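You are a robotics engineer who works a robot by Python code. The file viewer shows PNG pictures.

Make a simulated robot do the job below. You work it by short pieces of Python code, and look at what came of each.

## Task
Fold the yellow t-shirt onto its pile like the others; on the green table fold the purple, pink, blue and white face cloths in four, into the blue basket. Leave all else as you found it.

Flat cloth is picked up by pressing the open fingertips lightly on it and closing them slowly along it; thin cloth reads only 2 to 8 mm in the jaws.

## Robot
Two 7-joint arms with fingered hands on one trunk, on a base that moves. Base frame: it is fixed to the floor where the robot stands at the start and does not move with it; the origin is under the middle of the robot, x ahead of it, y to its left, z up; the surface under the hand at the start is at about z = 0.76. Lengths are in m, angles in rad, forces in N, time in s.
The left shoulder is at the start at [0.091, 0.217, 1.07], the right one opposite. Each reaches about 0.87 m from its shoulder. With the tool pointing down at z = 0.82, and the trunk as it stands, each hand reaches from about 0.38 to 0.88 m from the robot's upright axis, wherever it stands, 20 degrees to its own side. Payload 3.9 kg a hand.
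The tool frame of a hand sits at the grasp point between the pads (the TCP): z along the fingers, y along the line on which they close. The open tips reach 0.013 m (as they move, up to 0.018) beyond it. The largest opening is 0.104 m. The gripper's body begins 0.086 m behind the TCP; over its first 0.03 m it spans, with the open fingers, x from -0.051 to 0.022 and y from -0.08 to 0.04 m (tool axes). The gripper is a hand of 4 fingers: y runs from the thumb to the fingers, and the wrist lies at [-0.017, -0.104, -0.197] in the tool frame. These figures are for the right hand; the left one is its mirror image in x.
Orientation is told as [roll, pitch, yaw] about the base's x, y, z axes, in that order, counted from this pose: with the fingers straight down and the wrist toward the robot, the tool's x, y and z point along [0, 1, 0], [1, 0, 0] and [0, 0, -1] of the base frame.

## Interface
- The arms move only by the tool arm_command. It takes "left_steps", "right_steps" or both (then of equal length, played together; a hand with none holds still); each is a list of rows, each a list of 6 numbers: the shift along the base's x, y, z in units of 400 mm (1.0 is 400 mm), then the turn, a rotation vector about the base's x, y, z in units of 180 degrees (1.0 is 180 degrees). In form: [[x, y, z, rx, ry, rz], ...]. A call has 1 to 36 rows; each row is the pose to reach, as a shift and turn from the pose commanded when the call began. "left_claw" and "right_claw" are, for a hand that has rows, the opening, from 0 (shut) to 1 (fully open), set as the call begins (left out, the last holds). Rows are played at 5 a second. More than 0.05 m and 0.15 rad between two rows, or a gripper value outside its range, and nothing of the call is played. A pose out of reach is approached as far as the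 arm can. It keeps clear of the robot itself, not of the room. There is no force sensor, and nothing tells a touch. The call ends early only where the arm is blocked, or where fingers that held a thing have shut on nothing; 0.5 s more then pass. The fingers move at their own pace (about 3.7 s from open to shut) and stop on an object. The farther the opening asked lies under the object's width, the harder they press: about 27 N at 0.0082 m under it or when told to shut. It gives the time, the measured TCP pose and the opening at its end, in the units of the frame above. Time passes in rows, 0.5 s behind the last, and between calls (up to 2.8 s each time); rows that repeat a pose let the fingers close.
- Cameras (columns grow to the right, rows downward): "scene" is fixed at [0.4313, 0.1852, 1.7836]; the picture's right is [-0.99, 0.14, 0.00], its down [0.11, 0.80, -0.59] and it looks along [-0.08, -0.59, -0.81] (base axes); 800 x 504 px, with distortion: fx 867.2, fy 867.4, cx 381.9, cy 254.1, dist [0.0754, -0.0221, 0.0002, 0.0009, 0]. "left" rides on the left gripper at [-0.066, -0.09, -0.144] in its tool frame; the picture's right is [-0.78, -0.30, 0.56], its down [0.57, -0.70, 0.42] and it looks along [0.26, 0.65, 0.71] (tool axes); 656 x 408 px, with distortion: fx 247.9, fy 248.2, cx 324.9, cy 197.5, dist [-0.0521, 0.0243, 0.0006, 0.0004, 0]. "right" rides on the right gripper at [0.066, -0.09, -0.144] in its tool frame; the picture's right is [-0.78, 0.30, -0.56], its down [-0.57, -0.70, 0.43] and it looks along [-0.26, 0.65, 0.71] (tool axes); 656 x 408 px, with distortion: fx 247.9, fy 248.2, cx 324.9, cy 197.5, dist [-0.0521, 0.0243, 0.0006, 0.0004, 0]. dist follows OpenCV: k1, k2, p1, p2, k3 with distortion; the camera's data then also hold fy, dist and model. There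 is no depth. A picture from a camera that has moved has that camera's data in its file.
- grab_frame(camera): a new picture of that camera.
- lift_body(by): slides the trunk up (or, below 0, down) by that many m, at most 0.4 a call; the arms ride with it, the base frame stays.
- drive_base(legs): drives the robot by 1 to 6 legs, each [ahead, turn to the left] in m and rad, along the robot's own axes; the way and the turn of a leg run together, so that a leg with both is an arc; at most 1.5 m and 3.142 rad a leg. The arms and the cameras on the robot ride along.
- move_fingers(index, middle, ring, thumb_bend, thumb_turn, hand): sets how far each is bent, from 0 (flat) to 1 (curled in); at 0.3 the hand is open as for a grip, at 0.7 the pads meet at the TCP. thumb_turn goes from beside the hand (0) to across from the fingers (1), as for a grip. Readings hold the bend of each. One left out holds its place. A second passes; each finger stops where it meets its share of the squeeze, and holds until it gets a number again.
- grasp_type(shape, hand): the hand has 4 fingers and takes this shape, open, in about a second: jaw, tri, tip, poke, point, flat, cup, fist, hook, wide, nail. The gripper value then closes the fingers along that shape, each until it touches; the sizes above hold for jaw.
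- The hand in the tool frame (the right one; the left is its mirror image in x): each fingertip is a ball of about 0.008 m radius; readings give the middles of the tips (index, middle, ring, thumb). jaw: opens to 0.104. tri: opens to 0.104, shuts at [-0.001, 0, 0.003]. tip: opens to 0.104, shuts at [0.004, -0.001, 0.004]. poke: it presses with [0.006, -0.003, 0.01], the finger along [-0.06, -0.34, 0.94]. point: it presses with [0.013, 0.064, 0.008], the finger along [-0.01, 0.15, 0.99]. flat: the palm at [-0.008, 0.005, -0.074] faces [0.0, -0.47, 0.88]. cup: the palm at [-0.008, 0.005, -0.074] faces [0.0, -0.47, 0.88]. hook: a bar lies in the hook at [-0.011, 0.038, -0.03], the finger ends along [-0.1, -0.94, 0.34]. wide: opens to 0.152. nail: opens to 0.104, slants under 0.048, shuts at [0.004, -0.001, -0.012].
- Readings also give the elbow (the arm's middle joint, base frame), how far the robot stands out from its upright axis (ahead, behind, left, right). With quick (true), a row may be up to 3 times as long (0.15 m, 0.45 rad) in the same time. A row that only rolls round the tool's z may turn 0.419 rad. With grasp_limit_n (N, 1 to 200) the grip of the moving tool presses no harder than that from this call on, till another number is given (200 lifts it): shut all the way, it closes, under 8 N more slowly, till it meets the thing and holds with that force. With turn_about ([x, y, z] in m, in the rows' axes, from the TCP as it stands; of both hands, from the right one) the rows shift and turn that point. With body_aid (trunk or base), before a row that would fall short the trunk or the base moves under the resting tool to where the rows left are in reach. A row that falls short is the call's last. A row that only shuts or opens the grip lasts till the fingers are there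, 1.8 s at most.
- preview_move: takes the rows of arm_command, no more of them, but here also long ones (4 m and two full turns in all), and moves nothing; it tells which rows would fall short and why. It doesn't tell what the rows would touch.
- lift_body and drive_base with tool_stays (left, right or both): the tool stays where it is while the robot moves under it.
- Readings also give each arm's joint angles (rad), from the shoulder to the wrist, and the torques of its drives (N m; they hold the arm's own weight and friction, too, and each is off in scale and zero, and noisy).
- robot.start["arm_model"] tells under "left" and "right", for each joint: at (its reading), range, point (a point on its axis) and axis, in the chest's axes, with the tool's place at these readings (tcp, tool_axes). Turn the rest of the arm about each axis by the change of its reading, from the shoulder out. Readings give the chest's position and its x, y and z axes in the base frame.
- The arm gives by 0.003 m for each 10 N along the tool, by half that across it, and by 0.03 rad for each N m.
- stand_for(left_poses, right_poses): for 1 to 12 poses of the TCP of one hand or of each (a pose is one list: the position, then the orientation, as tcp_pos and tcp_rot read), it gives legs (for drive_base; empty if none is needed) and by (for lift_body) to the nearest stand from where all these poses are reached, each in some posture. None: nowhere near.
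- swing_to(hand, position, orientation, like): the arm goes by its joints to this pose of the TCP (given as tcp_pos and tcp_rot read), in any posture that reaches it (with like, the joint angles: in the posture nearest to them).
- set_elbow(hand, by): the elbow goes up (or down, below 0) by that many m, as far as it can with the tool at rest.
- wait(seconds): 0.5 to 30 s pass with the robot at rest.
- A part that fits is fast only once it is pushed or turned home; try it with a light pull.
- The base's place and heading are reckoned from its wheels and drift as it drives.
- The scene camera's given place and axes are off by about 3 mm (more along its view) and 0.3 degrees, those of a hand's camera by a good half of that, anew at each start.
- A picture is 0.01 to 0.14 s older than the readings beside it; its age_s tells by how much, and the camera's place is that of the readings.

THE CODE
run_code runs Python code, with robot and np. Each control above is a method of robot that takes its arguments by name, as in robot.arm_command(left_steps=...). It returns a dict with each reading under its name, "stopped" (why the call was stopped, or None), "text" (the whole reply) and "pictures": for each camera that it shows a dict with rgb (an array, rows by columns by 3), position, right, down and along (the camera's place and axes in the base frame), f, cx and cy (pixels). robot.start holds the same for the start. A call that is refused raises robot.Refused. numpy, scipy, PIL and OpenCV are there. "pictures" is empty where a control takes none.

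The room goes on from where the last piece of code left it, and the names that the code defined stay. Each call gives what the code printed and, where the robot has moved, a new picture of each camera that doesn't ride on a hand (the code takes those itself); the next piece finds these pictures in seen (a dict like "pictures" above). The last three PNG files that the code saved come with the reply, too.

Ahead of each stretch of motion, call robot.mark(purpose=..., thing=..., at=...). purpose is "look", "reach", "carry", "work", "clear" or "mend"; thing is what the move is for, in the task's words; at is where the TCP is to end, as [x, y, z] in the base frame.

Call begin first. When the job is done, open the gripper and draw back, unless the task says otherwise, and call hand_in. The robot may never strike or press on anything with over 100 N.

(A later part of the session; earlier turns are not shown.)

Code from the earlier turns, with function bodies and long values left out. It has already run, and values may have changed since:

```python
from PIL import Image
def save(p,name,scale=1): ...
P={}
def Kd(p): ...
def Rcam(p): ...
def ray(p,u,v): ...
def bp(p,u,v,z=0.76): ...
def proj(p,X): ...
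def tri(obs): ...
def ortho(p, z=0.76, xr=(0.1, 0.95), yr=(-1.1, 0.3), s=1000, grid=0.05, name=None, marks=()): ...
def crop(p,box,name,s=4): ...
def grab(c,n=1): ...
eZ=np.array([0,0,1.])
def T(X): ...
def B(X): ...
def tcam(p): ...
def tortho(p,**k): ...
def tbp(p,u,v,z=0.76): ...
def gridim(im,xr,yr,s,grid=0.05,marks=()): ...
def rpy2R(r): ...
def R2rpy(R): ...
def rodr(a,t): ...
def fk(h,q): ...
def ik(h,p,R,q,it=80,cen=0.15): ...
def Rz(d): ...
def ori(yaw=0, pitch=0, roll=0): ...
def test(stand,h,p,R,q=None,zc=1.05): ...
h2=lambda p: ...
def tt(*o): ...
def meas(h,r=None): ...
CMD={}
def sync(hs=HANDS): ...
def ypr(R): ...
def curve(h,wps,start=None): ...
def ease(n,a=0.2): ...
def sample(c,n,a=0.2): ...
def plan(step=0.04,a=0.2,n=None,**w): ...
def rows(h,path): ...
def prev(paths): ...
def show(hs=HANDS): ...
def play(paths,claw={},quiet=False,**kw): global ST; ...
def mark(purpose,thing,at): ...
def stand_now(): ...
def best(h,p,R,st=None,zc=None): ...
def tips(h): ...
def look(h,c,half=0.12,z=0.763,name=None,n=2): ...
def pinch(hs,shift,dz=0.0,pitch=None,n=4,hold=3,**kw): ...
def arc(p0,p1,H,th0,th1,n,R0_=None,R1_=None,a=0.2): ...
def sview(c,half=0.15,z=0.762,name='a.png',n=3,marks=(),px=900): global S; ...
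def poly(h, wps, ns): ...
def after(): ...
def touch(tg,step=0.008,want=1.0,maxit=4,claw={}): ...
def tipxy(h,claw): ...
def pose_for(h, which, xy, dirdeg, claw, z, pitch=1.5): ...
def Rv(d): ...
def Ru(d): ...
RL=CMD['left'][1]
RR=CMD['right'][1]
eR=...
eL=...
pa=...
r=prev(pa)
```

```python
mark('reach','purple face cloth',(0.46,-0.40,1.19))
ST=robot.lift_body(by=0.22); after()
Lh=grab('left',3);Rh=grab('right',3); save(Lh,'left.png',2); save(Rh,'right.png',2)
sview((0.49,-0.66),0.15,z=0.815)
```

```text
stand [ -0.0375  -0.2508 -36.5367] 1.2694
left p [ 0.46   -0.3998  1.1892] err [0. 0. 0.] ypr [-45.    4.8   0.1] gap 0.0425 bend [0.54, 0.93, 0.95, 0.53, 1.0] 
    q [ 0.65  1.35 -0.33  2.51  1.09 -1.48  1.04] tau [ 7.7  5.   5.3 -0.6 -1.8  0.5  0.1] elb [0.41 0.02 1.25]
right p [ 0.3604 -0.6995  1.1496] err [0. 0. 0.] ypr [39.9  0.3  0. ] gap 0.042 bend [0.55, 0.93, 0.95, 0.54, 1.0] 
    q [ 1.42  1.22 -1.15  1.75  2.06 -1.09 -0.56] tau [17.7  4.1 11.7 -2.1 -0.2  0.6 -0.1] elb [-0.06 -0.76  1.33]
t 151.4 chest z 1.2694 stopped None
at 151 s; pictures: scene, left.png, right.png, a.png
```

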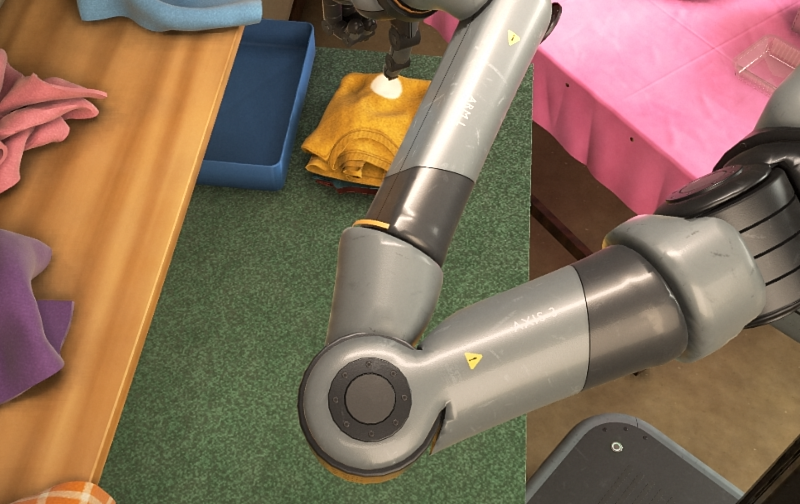

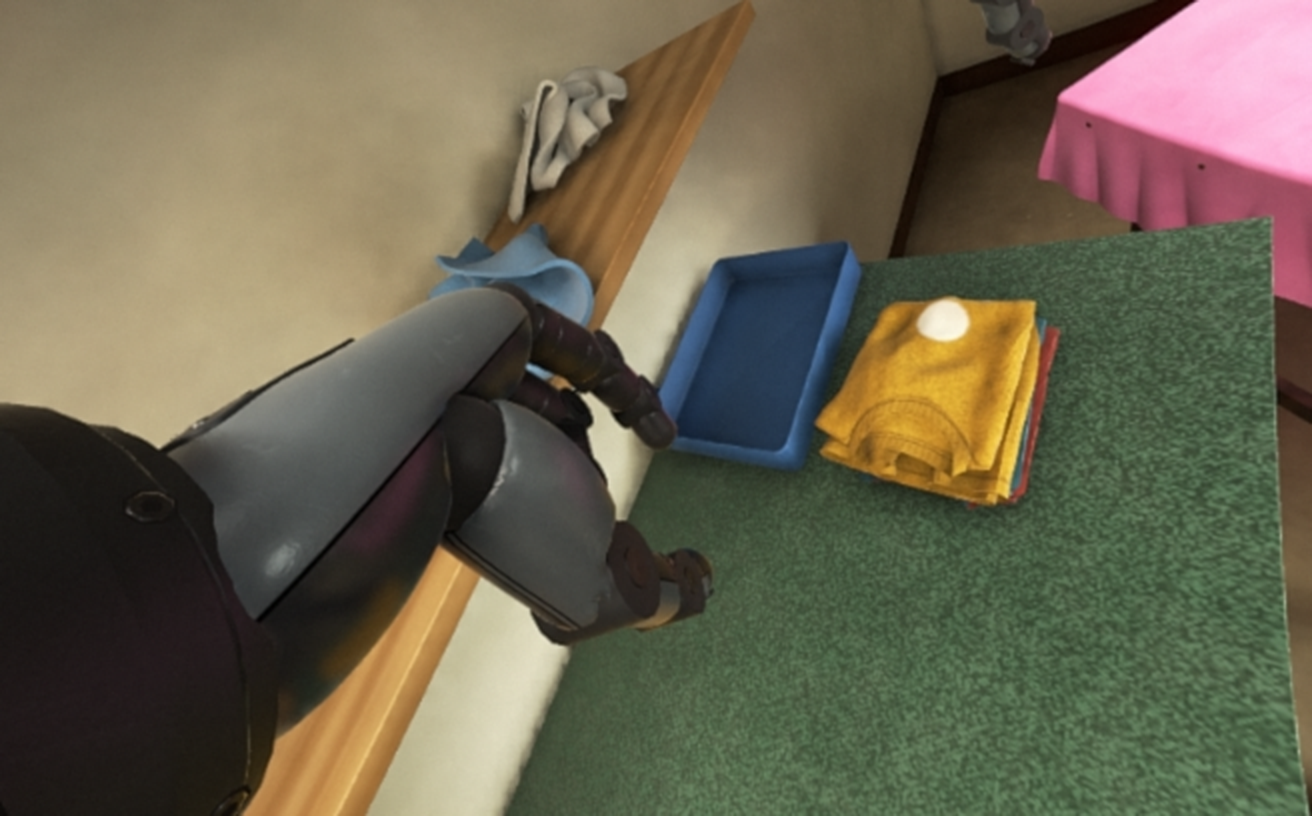

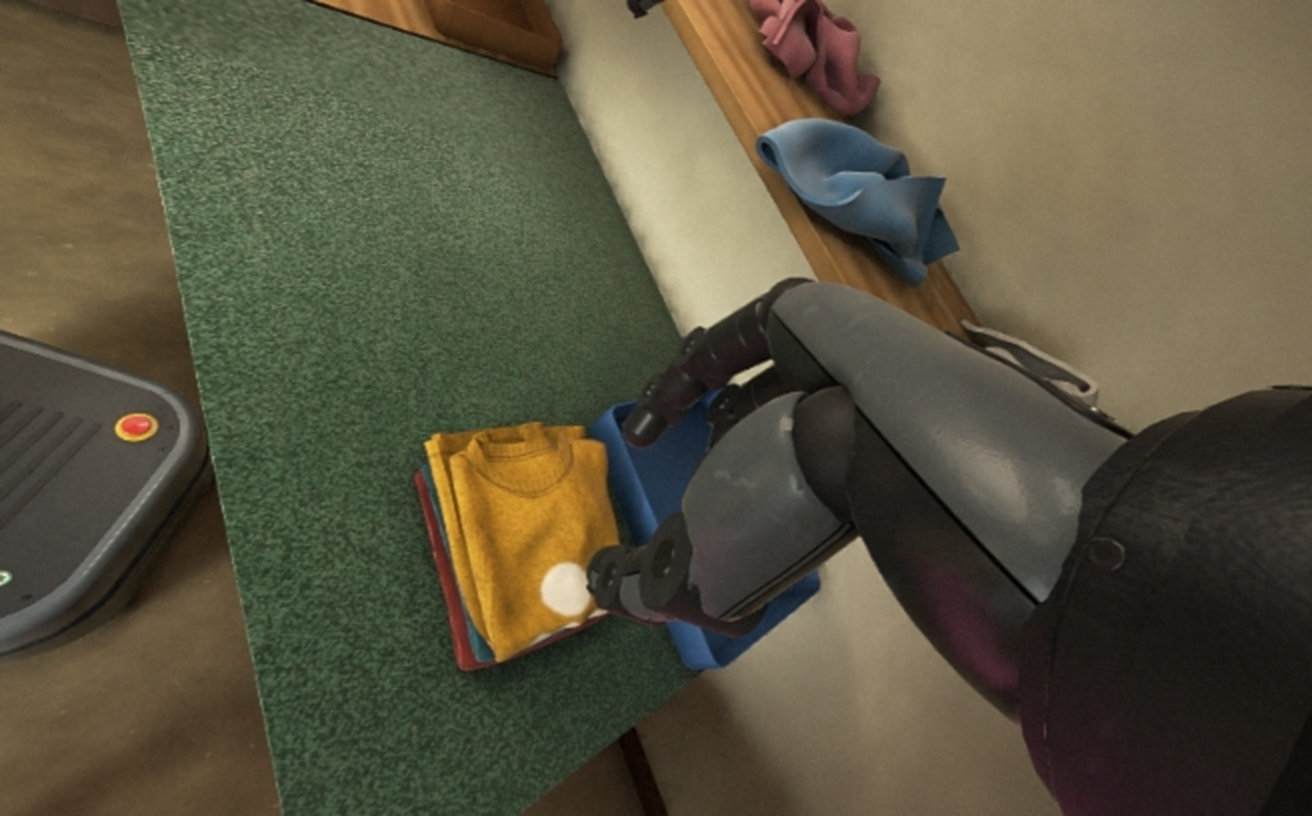

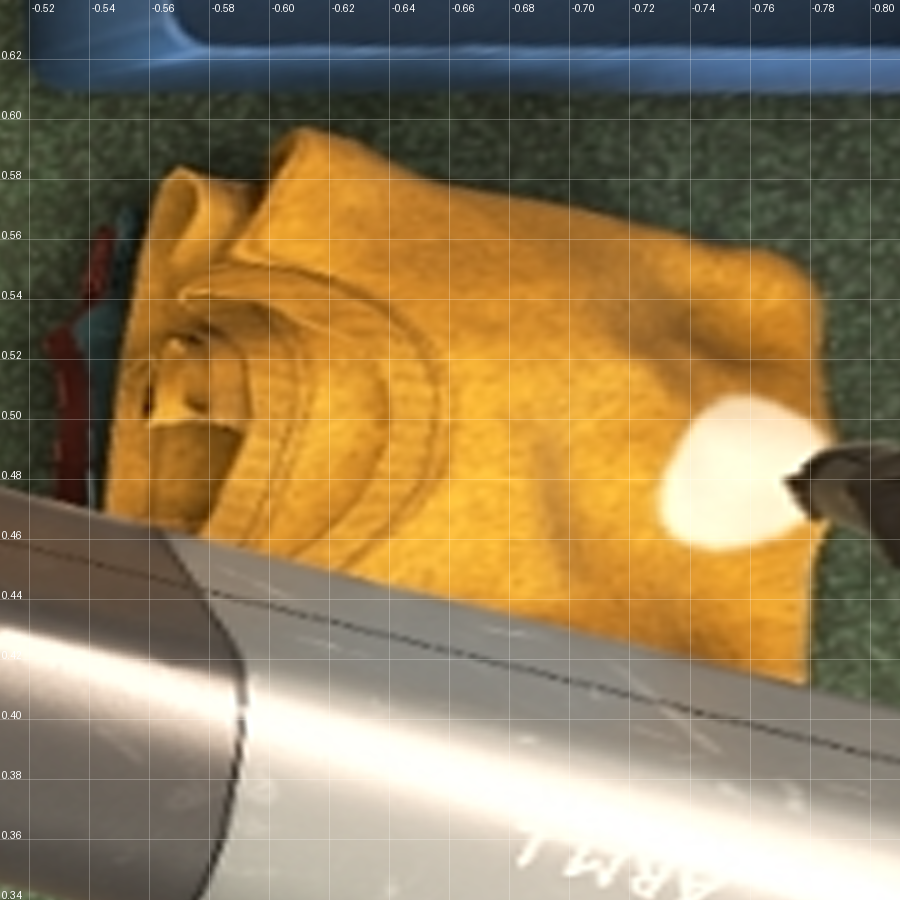

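```python
LhA,RhA=Lh,Rh
for n,px in dict(w_left=(514,218),w_front=(540,188),w_front2=(610,120),w_right=(625,85),shelf_end=(748,3),edge=(600,290)).items(): print(n,tbp(Lh,*h2(px),1.152))
print('white corner',tt((Lh,*h2((514,218))),(Rh,*h2((963,322)))))
print('blue a',tt((Lh,*h2((437,258))),(Rh,*h2((945,178)))),'blue b',tt((Lh,*h2((475,238))),(Rh,*h2((958,250)))))
crop(Lh,(200,20,330,170),'a.png',7);crop(Rh,(360,0,500,150),'b.png',7)
mark('reach','purple face cloth',(0.45,-0.07,1.19))
ST=robot.drive_base(legs=[[0,np.radians(36.5)]]); after()
Lh=grab('left',3);Rh=grab('right',3)
Image.fromarray(np.hstack([Lh['rgb'],Rh['rgb']])).resize((1968,612),Image.LANCZOS).save('c.png')
```

```text
w_left [ 0.8349 -0.6583  1.152 ]
w_front [ 0.8148 -0.697   1.152 ]
w_front2 [ 0.7452 -0.7736  1.152 ]
w_right [ 0.7583 -0.837   1.152 ]
shelf_end [ 0.6104 -0.8723  1.152 ]
edge [ 0.6129 -0.5362  1.152 ]
white corner (array([ 0.8406, -0.6615,  1.1483]), array([0.0017, 0.0017]))
blue a (array([ 0.7766, -0.5429,  1.2124]), array([0.0009, 0.0009])) blue b (array([ 0.8138, -0.5989,  1.1827]), array([0.0007, 0.0007]))
stand [-0.038  -0.2515 -0.3116] 1.271
left p [ 0.4514 -0.0773  1.1903] err [0. 0. 0.] ypr [-8.8  4.9  0.2] gap 0.0425 bend [0.54, 0.93, 0.95, 0.53, 1.0] 
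    q [ 0.65  1.35 -0.33  2.51  1.08 -1.48  1.04] tau [ 6.8  4.4  5.5 -0.7 -1.9  0.6  0. ] elb [0.16 0.24 1.25]
right p [ 0.5479 -0.3791  1.1503] err [0. 0. 0.] ypr [76.3  0.2  0. ] gap 0.042 bend [0.55, 0.93, 0.95, 0.54, 1.0] 
    q [ 1.42  1.22 -1.15  1.75  2.06 -1.09 -0.56] tau [16.9  4.  11.5 -1.6 -0.2  0.8 -0.1] elb [ 0.25 -0.68  1.33]
t 153.7 chest z 1.271 stopped None
at 154 s; pictures: scene, a.png, b.png, c.png
```

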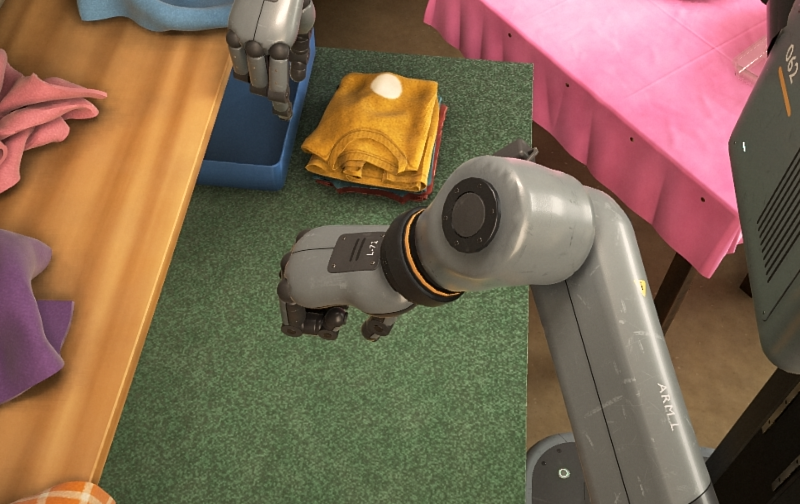

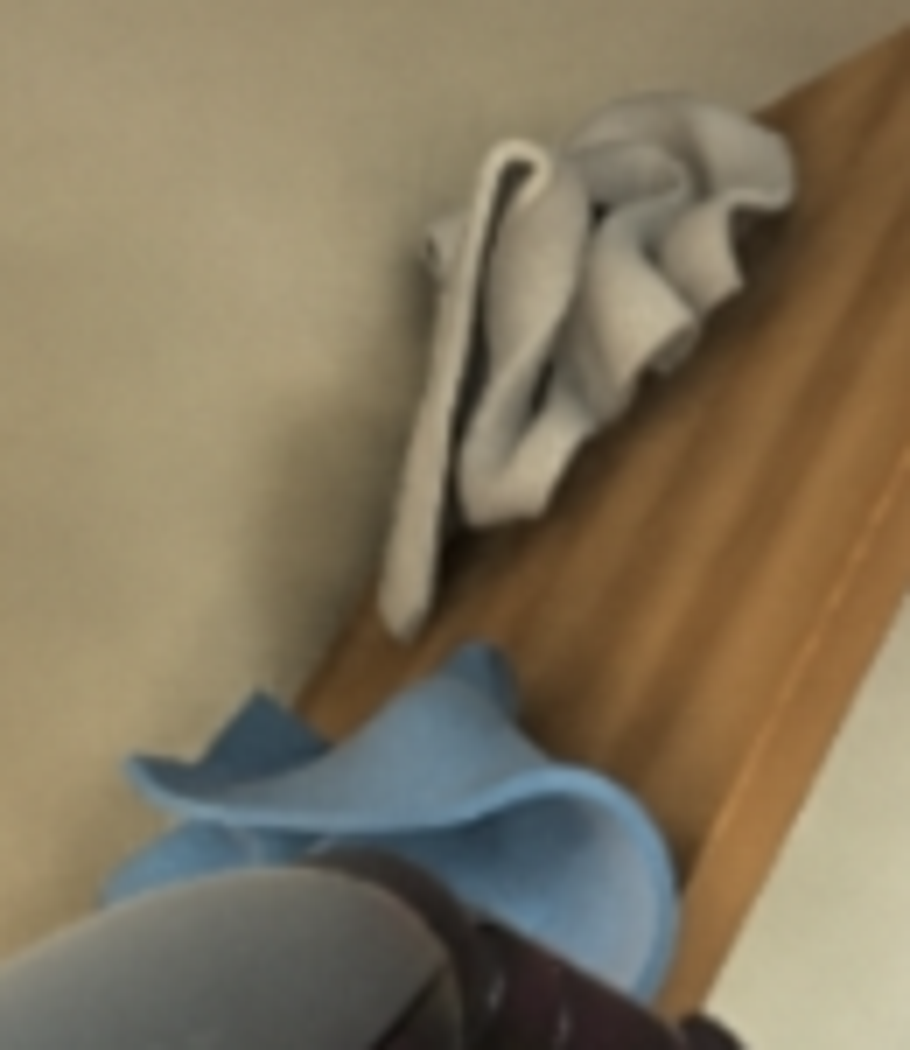

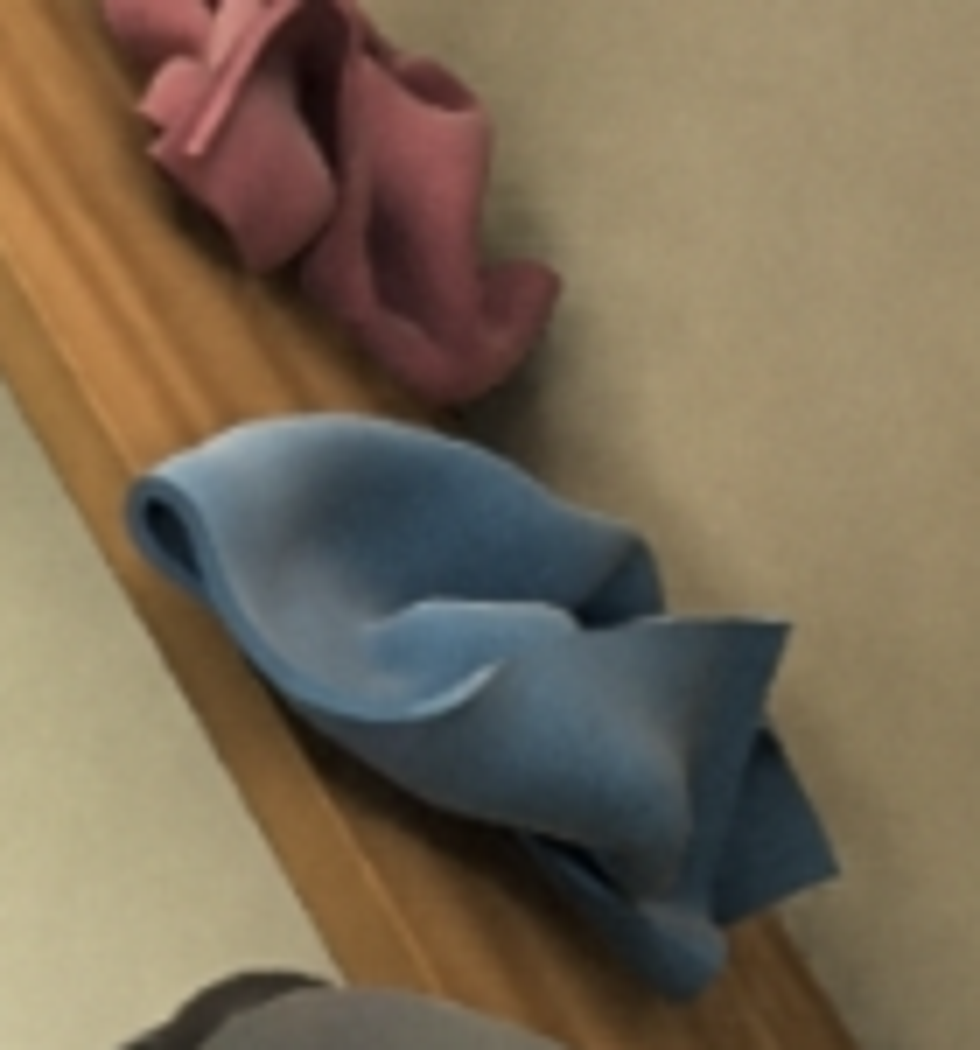

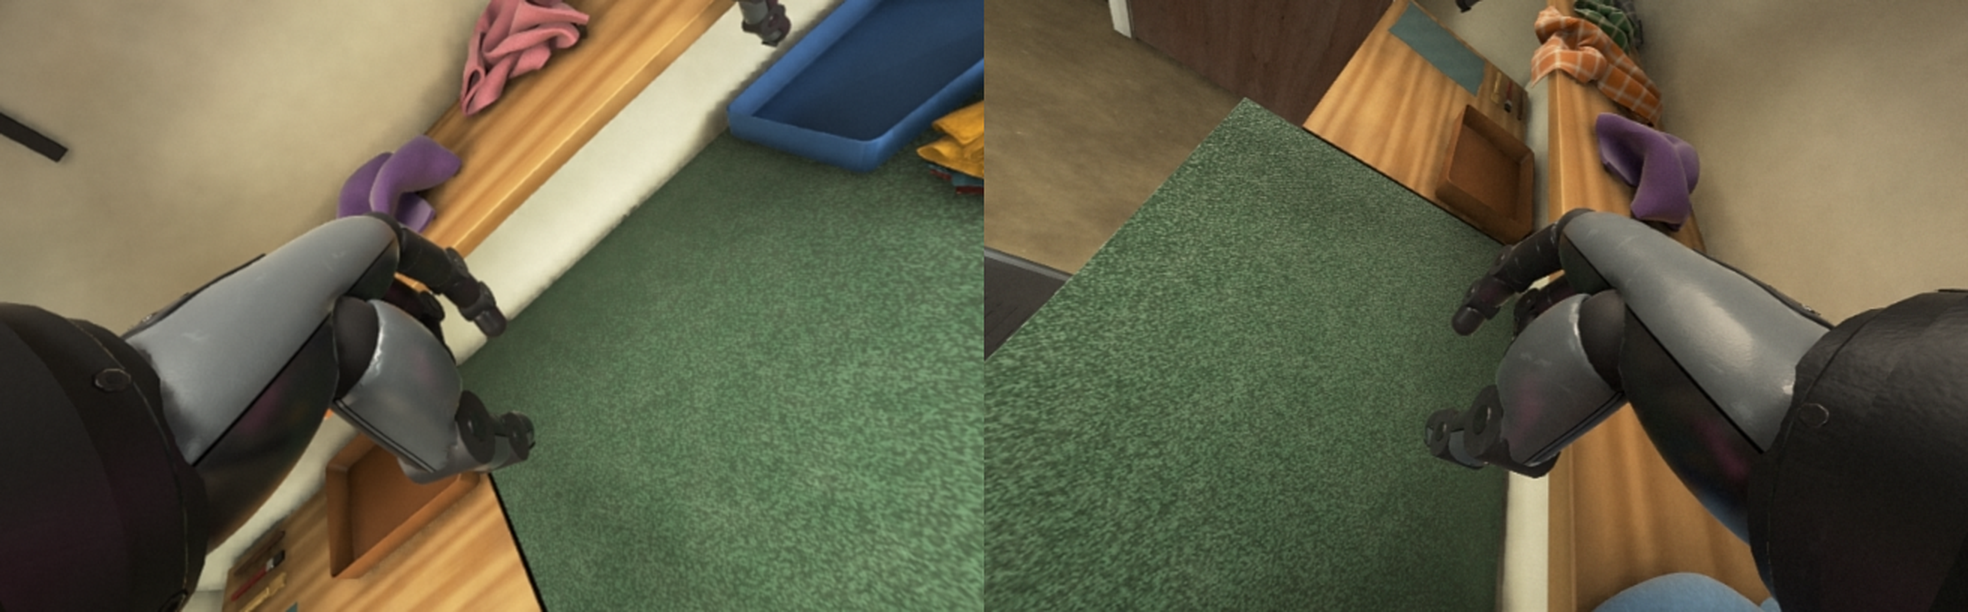

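```python
S=grab('scene',3)
crop(S,(0,210,130,420),'a.png',5)
crop(Lh,(215,70,325,170),'b.png',9)
crop(Rh,(385,55,495,160),'c.png',9)
```

```text
at 154 s; pictures: a.png, b.png, c.png
```

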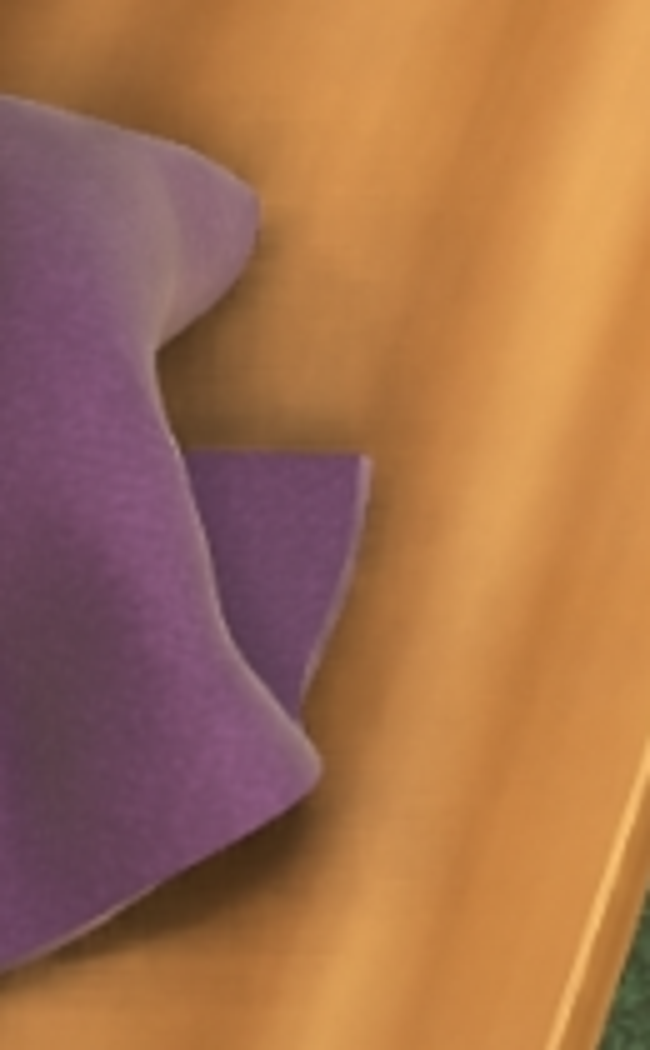

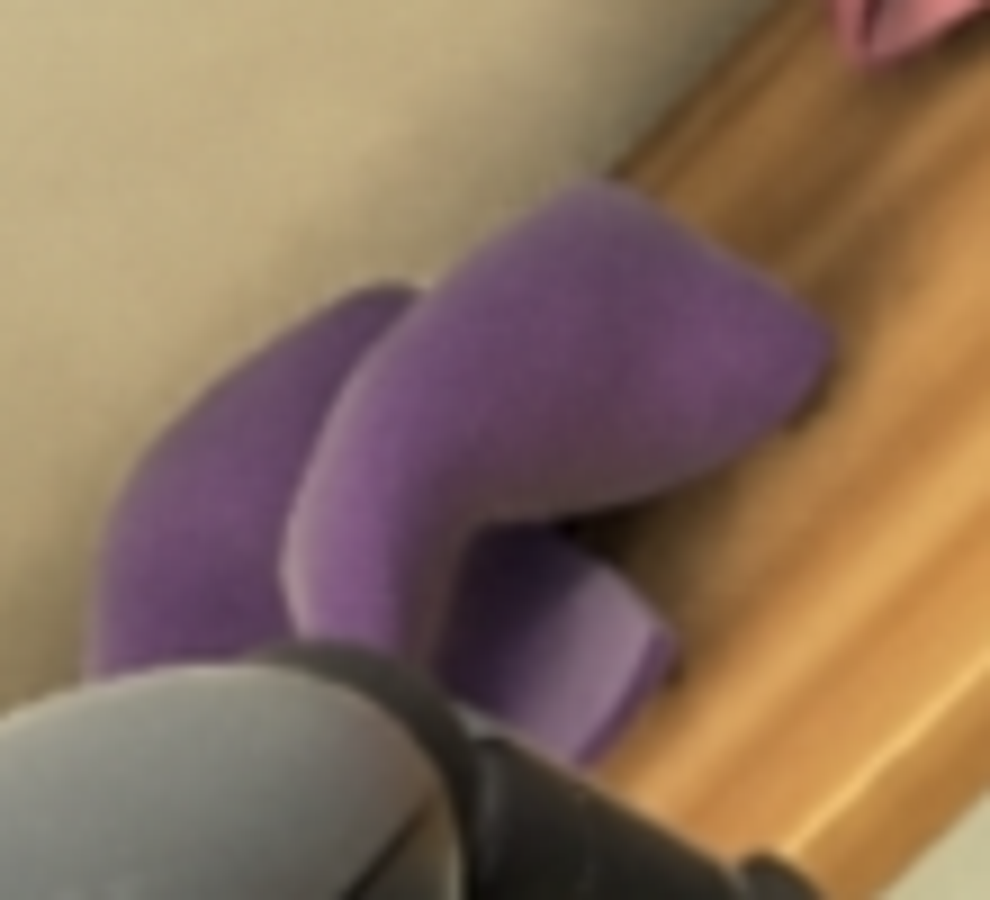

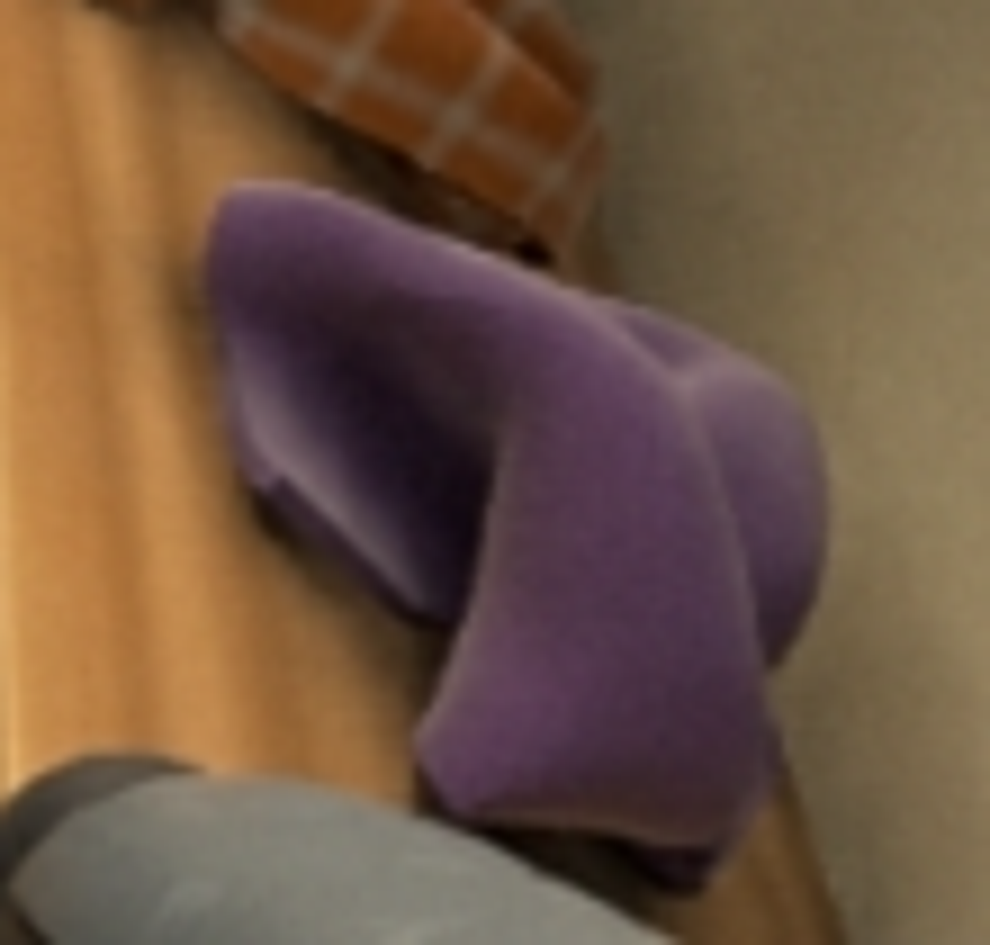

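```python
def cp(box,s,x,y): return (box[0]+(x+.5)/s-.5,box[1]+(y+.5)/s-.5)
bs,bl,br=(0,210),(215,70),(385,55)
print('corner',tt((S,*cp(bs,5,368,457)),(Lh,*cp(bl,9,668,636)),(Rh,*cp(br,9,268,480))))
print('corner LR',tt((Lh,*cp(bl,9,668,636)),(Rh,*cp(br,9,268,480))))
print('left nose',tt((S,*cp(bs,5,320,770)),(Rh,*cp(br,9,212,225))))
print('right nose',tt((S,*cp(bs,5,258,205)),(Lh,*cp(bl,9,832,345)),(Rh,*cp(br,9,430,770))))
print('waist',tt((S,*cp(bs,5,156,360)),(Rh,*cp(br,9,495,470))))
print('edge far',tt((S,*cp(bs,5,188,452)),(Lh,*cp(bl,9,560,530))))
for z in (1.15,1.16,1.17): print(z,tbp(S,*cp(bs,5,188,452),z),tbp(S,*cp(bs,5,300,715),z))
print('shelf edge L',[tbp(Lh,*p,1.15) for p in [(310,153),(470,10)]])
```

```text
corner (array([ 0.6844, -0.0915,  1.155 ]), array([0.0038, 0.0046, 0.0041]))
corner LR (array([ 0.6926, -0.086 ,  1.1515]), array([0.0002, 0.0002]))
left nose (array([ 0.6705, -0.033 ,  1.1599]), array([0.0035, 0.0035]))
right nose (array([ 0.7204, -0.1432,  1.1542]), array([0.0025, 0.003 , 0.0024]))
waist (array([ 0.7127, -0.0955,  1.1798]), array([0.0027, 0.0027]))
edge far (array([ 0.7041, -0.0836,  1.1718]), array([0.0022, 0.0022]))
1.15 [ 0.7144 -0.0944  1.15  ] [ 0.6782 -0.0459  1.15  ]
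1.16 [ 0.709  -0.0884  1.16  ] [ 0.6733 -0.0407  1.16  ]
1.17 [ 0.7036 -0.0823  1.17  ] [ 0.6685 -0.0354  1.17  ]
shelf edge L [array([ 0.6251, -0.1008,  1.15  ]), array([ 0.6092, -0.3508,  1.15  ])]
at 154 s; pictures: none, as the robot has not moved
```

```python
pa=plan(left=[((0.53,-0.06,1.235),ori(5,5)),((0.645,-0.045,1.235),ori(20,8))],right=[((0.46,-0.47,1.10),ori(60,0)),((0.42,-0.56,1.03),ori(50,0))])
r=prev(pa)
if 'every row' in r['text']:
    mark('reach','purple face cloth',(0.645,-0.045,1.235))
    play(pa,claw=dict(left=0.7))
    Lb=look('left',(0.73,-0.06),0.13,z=1.17,n=3); crop(Lb,(200,60,460,300),'b.png',4)
```

```text
preview 8 rows: every row is in reach
left fingertips at the last pose, as now bent (base frame): [[0.643, -0.21, 1.235], [0.604, -0.194, 1.28], [0.597, -0.175, 1.287], [0.586, -0.206, 1.228]]
right fingertips at the last pose, as now bent (base frame): [[0.285, -0.623, 1.026], [0.272, -0.657, 1.076], [0.28, -0.675, 1.084], [0.245, -0.663, 1.027]]
left p [ 0.6458 -0.0443  1.235 ] err [0.8 0.7 0. ] ypr [20.   7.9 -0.1] gap 0.072 bend [0.43, 0.93, 0.95, 0.42, 0.99] 
    q [ 1.18  0.96 -0.77  1.75  0.77 -1.65  1.17] tau [12.7  4.3  6.5  1.  -1.8  0.4  0.1] elb [0.28 0.14 1.26]
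right p [ 0.4214 -0.559   1.0292] err [ 1.4  1.  -0.8] ypr [49.9 -0.   0.1] gap 0.042 bend [0.55, 0.93, 0.95, 0.54, 1.0] 
    q [ 1.03  1.94 -1.28  2.28  2.   -0.58 -0.49] tau [ 8.9  4.8  9.2 -2.2 -0.4  0.8 -0.1] elb [ 0.06 -0.75  1.37]
t 156.2 chest z 1.271 stopped None
at 156 s; pictures: scene, left.png, b.png
```

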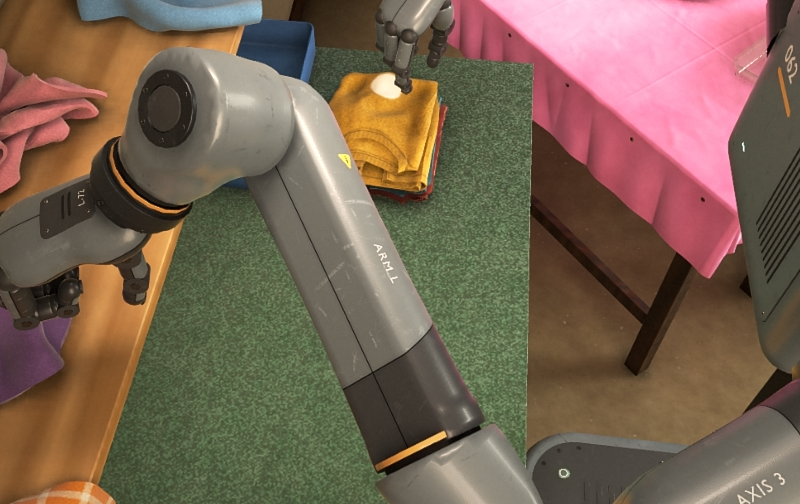

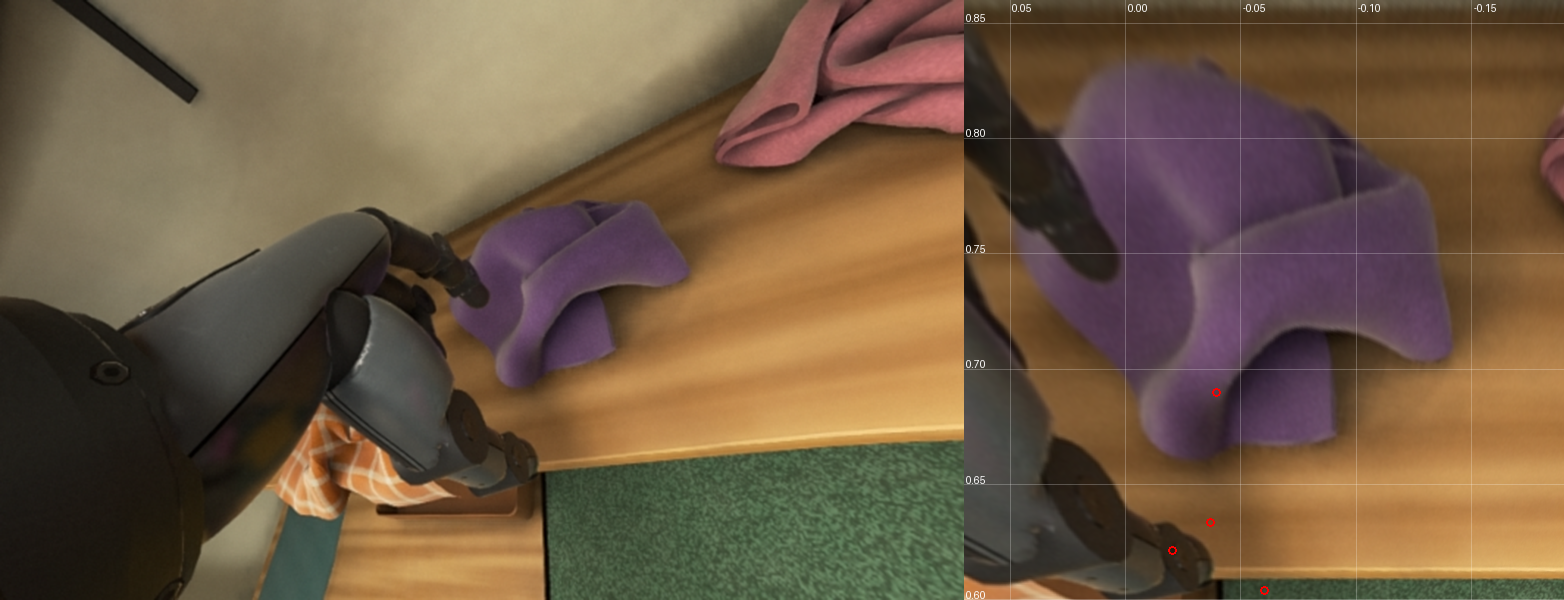

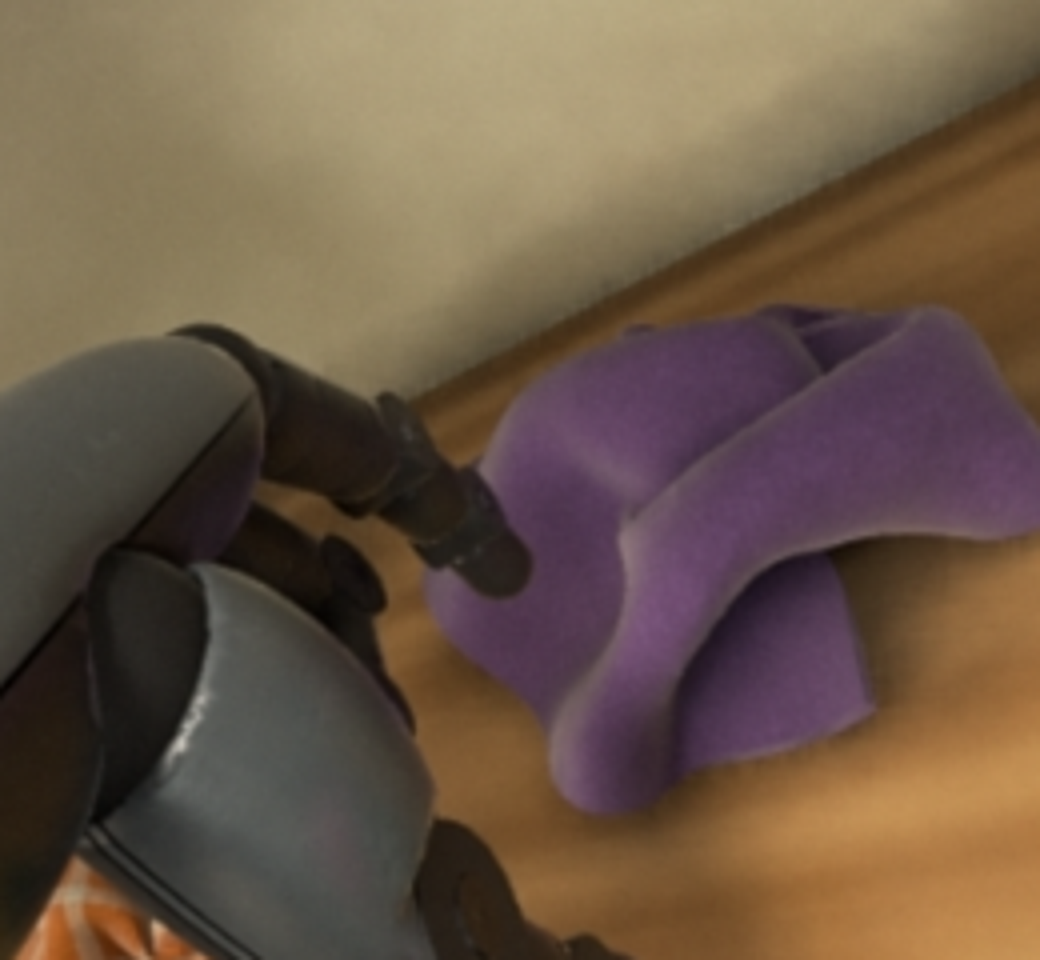

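```python
p,R=pose_for('left','thumb',(0.697,-0.118),-5,0.45,1.169,pitch=6)
pa=plan(step=0.022,left=[((0.705,-0.105,1.225),R),(p+0.02*eZ,R),(p,R)])
r=prev(pa)
if 'every row' in r['text']:
    mark('reach','purple face cloth',p)
    play(pa,claw=dict(left=0.45)); print(tips('left'))
    look('left',(0.73,-0.09),0.1,z=1.16)
```

```text
preview 9 rows: every row is in reach
left fingertips at the last pose, as now bent (base frame): [[0.717, -0.312, 1.169], [0.671, -0.281, 1.214], [0.67, -0.261, 1.222], [0.632, -0.285, 1.161]]
left p [ 0.7285 -0.1153  1.169 ] err [0.7 0.7 0. ] ypr [4.  5.8 0. ] gap 0.0463 bend [0.53, 0.93, 0.95, 0.52, 1.0] 
    q [ 1.27  0.71 -0.9   1.33  0.79 -1.31  0.89] tau [15.3  3.9  6.   1.4 -1.6  0.8 -0. ] elb [0.32 0.07 1.25]
t 158.4 chest z 1.2698 stopped None
[[ 0.7594 -0.1229  1.1678]
 [ 0.7205 -0.1049  1.2136]
 [ 0.7138 -0.0856  1.2215]
 [ 0.6974 -0.117   1.1633]]
at 158 s; pictures: scene, left.png
```

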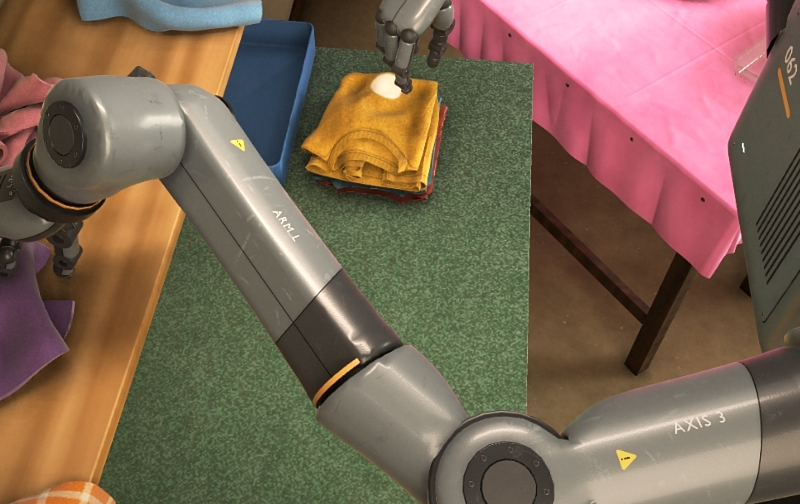

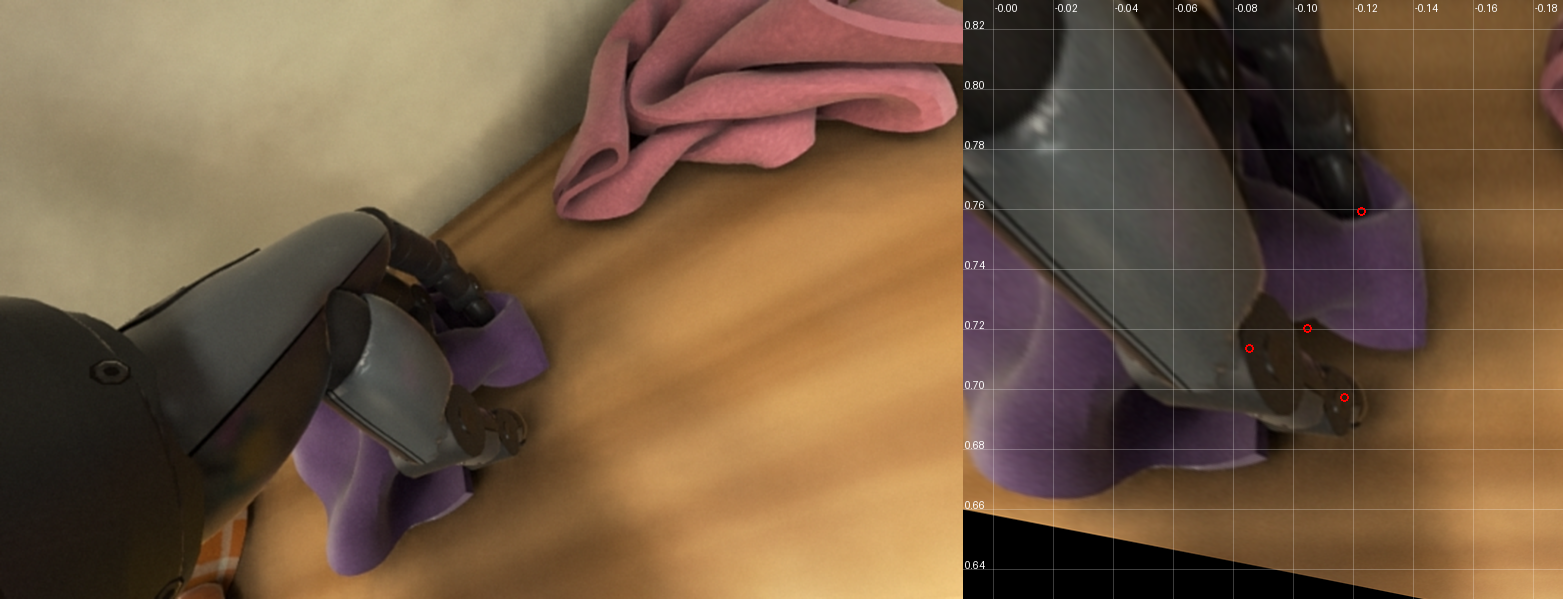

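```python
pinch(['left'],0.0,dz=-0.003,n=3,hold=7,grasp_limit_n=10)
print(ST['left_fingertips'])
R=CMD['left'][1]
mark('carry','purple face cloth',(0.47,-0.28,1.16))
play(plan(step=0.025,left=[((0.715,-0.118,1.21),R),((0.60,-0.15,1.26),ori(-5,6)),((0.48,-0.25,1.22),ori(-20,3)),((0.47,-0.29,1.15),ori(-25,0))]))
print(ST['left_fingertips'])
def both(name='a.png'):
    P['left']=grab('left',2);P['right']=grab('right',2)
    Image.fromarray(np.hstack([P['left']['rgb'],P['right']['rgb']])).resize((1968,612),Image.LANCZOS).save(name)
both()
```

```text
left p [ 0.7283 -0.1154  1.1677] err [0.5 0.6 1.7] ypr [4.  5.8 0. ] gap 0.0 bend [0.69, 1.0, 1.0, 0.7, 1.0] 
    q [ 1.27  0.71 -0.9   1.34  0.79 -1.31  0.89] tau [13.1  3.2  5.3  1.4 -1.2  0.3 -0. ] elb [0.32 0.07 1.25]
t 162.8 chest z 1.2698 stopped None
[[-0.0066, 0.0051, 0.0055], [0.0114, -0.0022, -0.0569], [0.0296, -0.0042, -0.0645], [-0.0002, -0.0125, 0.0032]]
left p [ 0.4708 -0.2892  1.1499] err [ 0.8  0.8 -0.1] ypr [-24.9   0.1  -0.3] gap 0.0 bend [0.69, 1.0, 1.0, 0.7, 1.0] 
    q [ 1.14  0.73 -0.92  2.17  0.89 -1.57  1.07] tau [10.8  2.1  6.2 -0.3 -2.   0.8  0.1] elb [0.31 0.09 1.22]
t 167.4 chest z 1.2717 stopped None
[[-0.0066, 0.0051, 0.0055], [0.0114, -0.0022, -0.0569], [0.0296, -0.0042, -0.0645], [-0.0002, -0.0125, 0.0032]]
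at 169 s; pictures: scene, a.png
```

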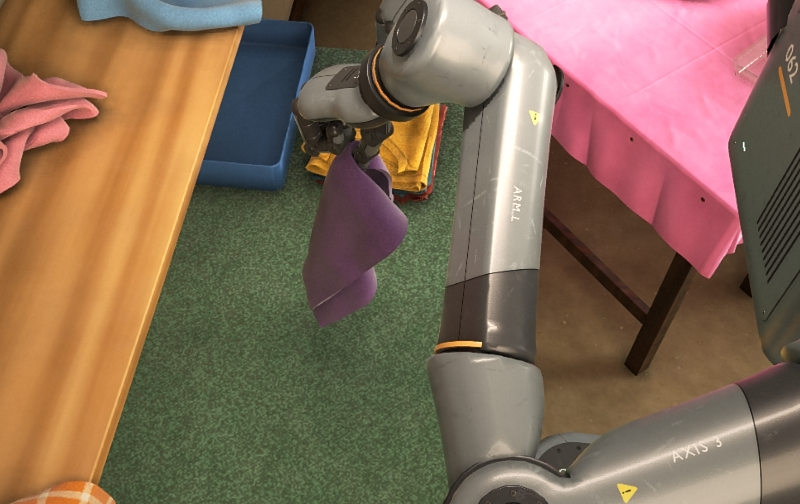

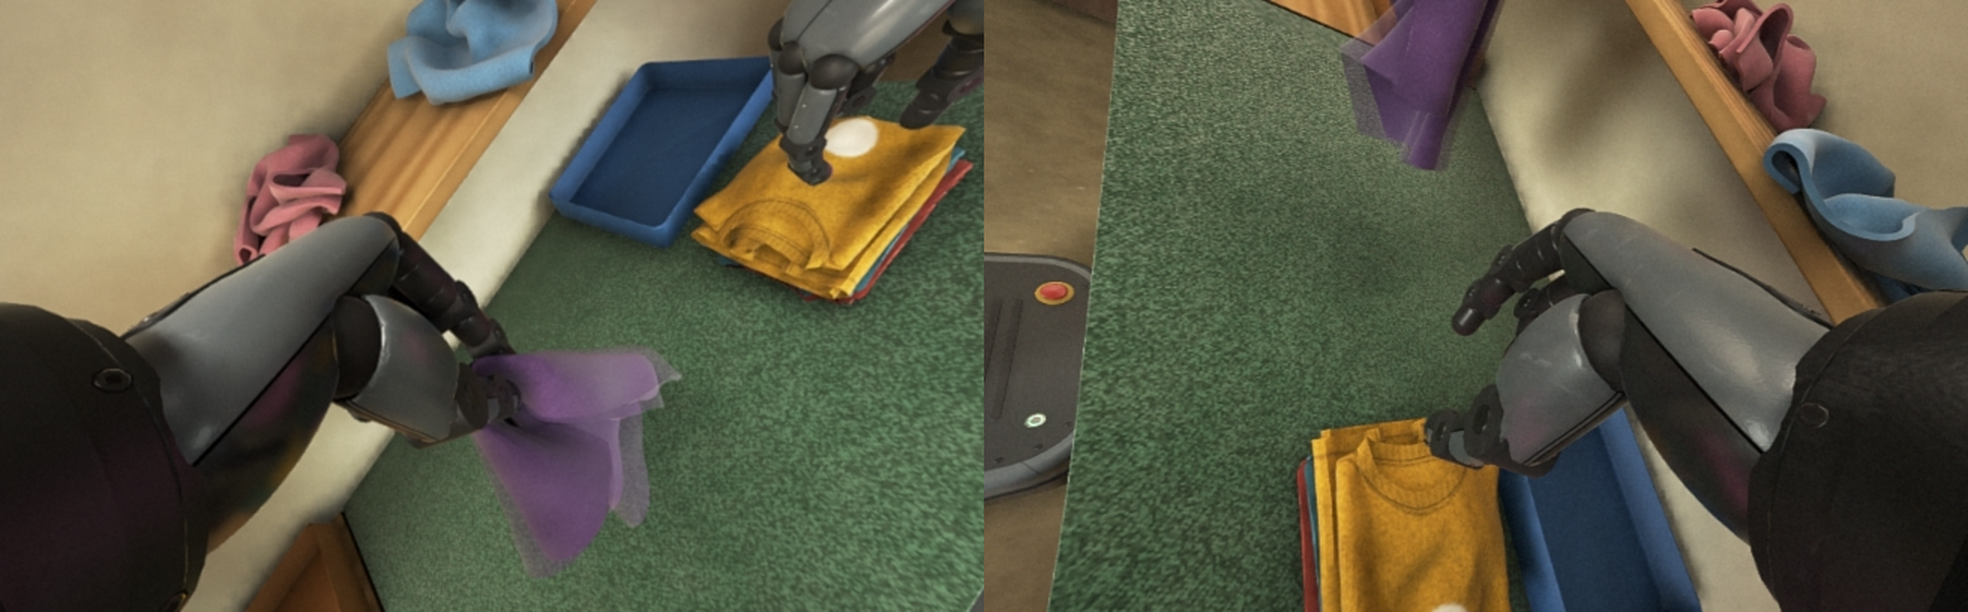

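```python
S=grab('scene',1);Lh=grab('left',1);Rh=grab('right',1)
crop(S,(270,120,440,340),'a.png',4);crop(Lh,(280,200,480,400),'b.png',4);crop(Rh,(200,0,370,140),'c.png',5)
```

```text
at 172 s; pictures: a.png, b.png, c.png
```

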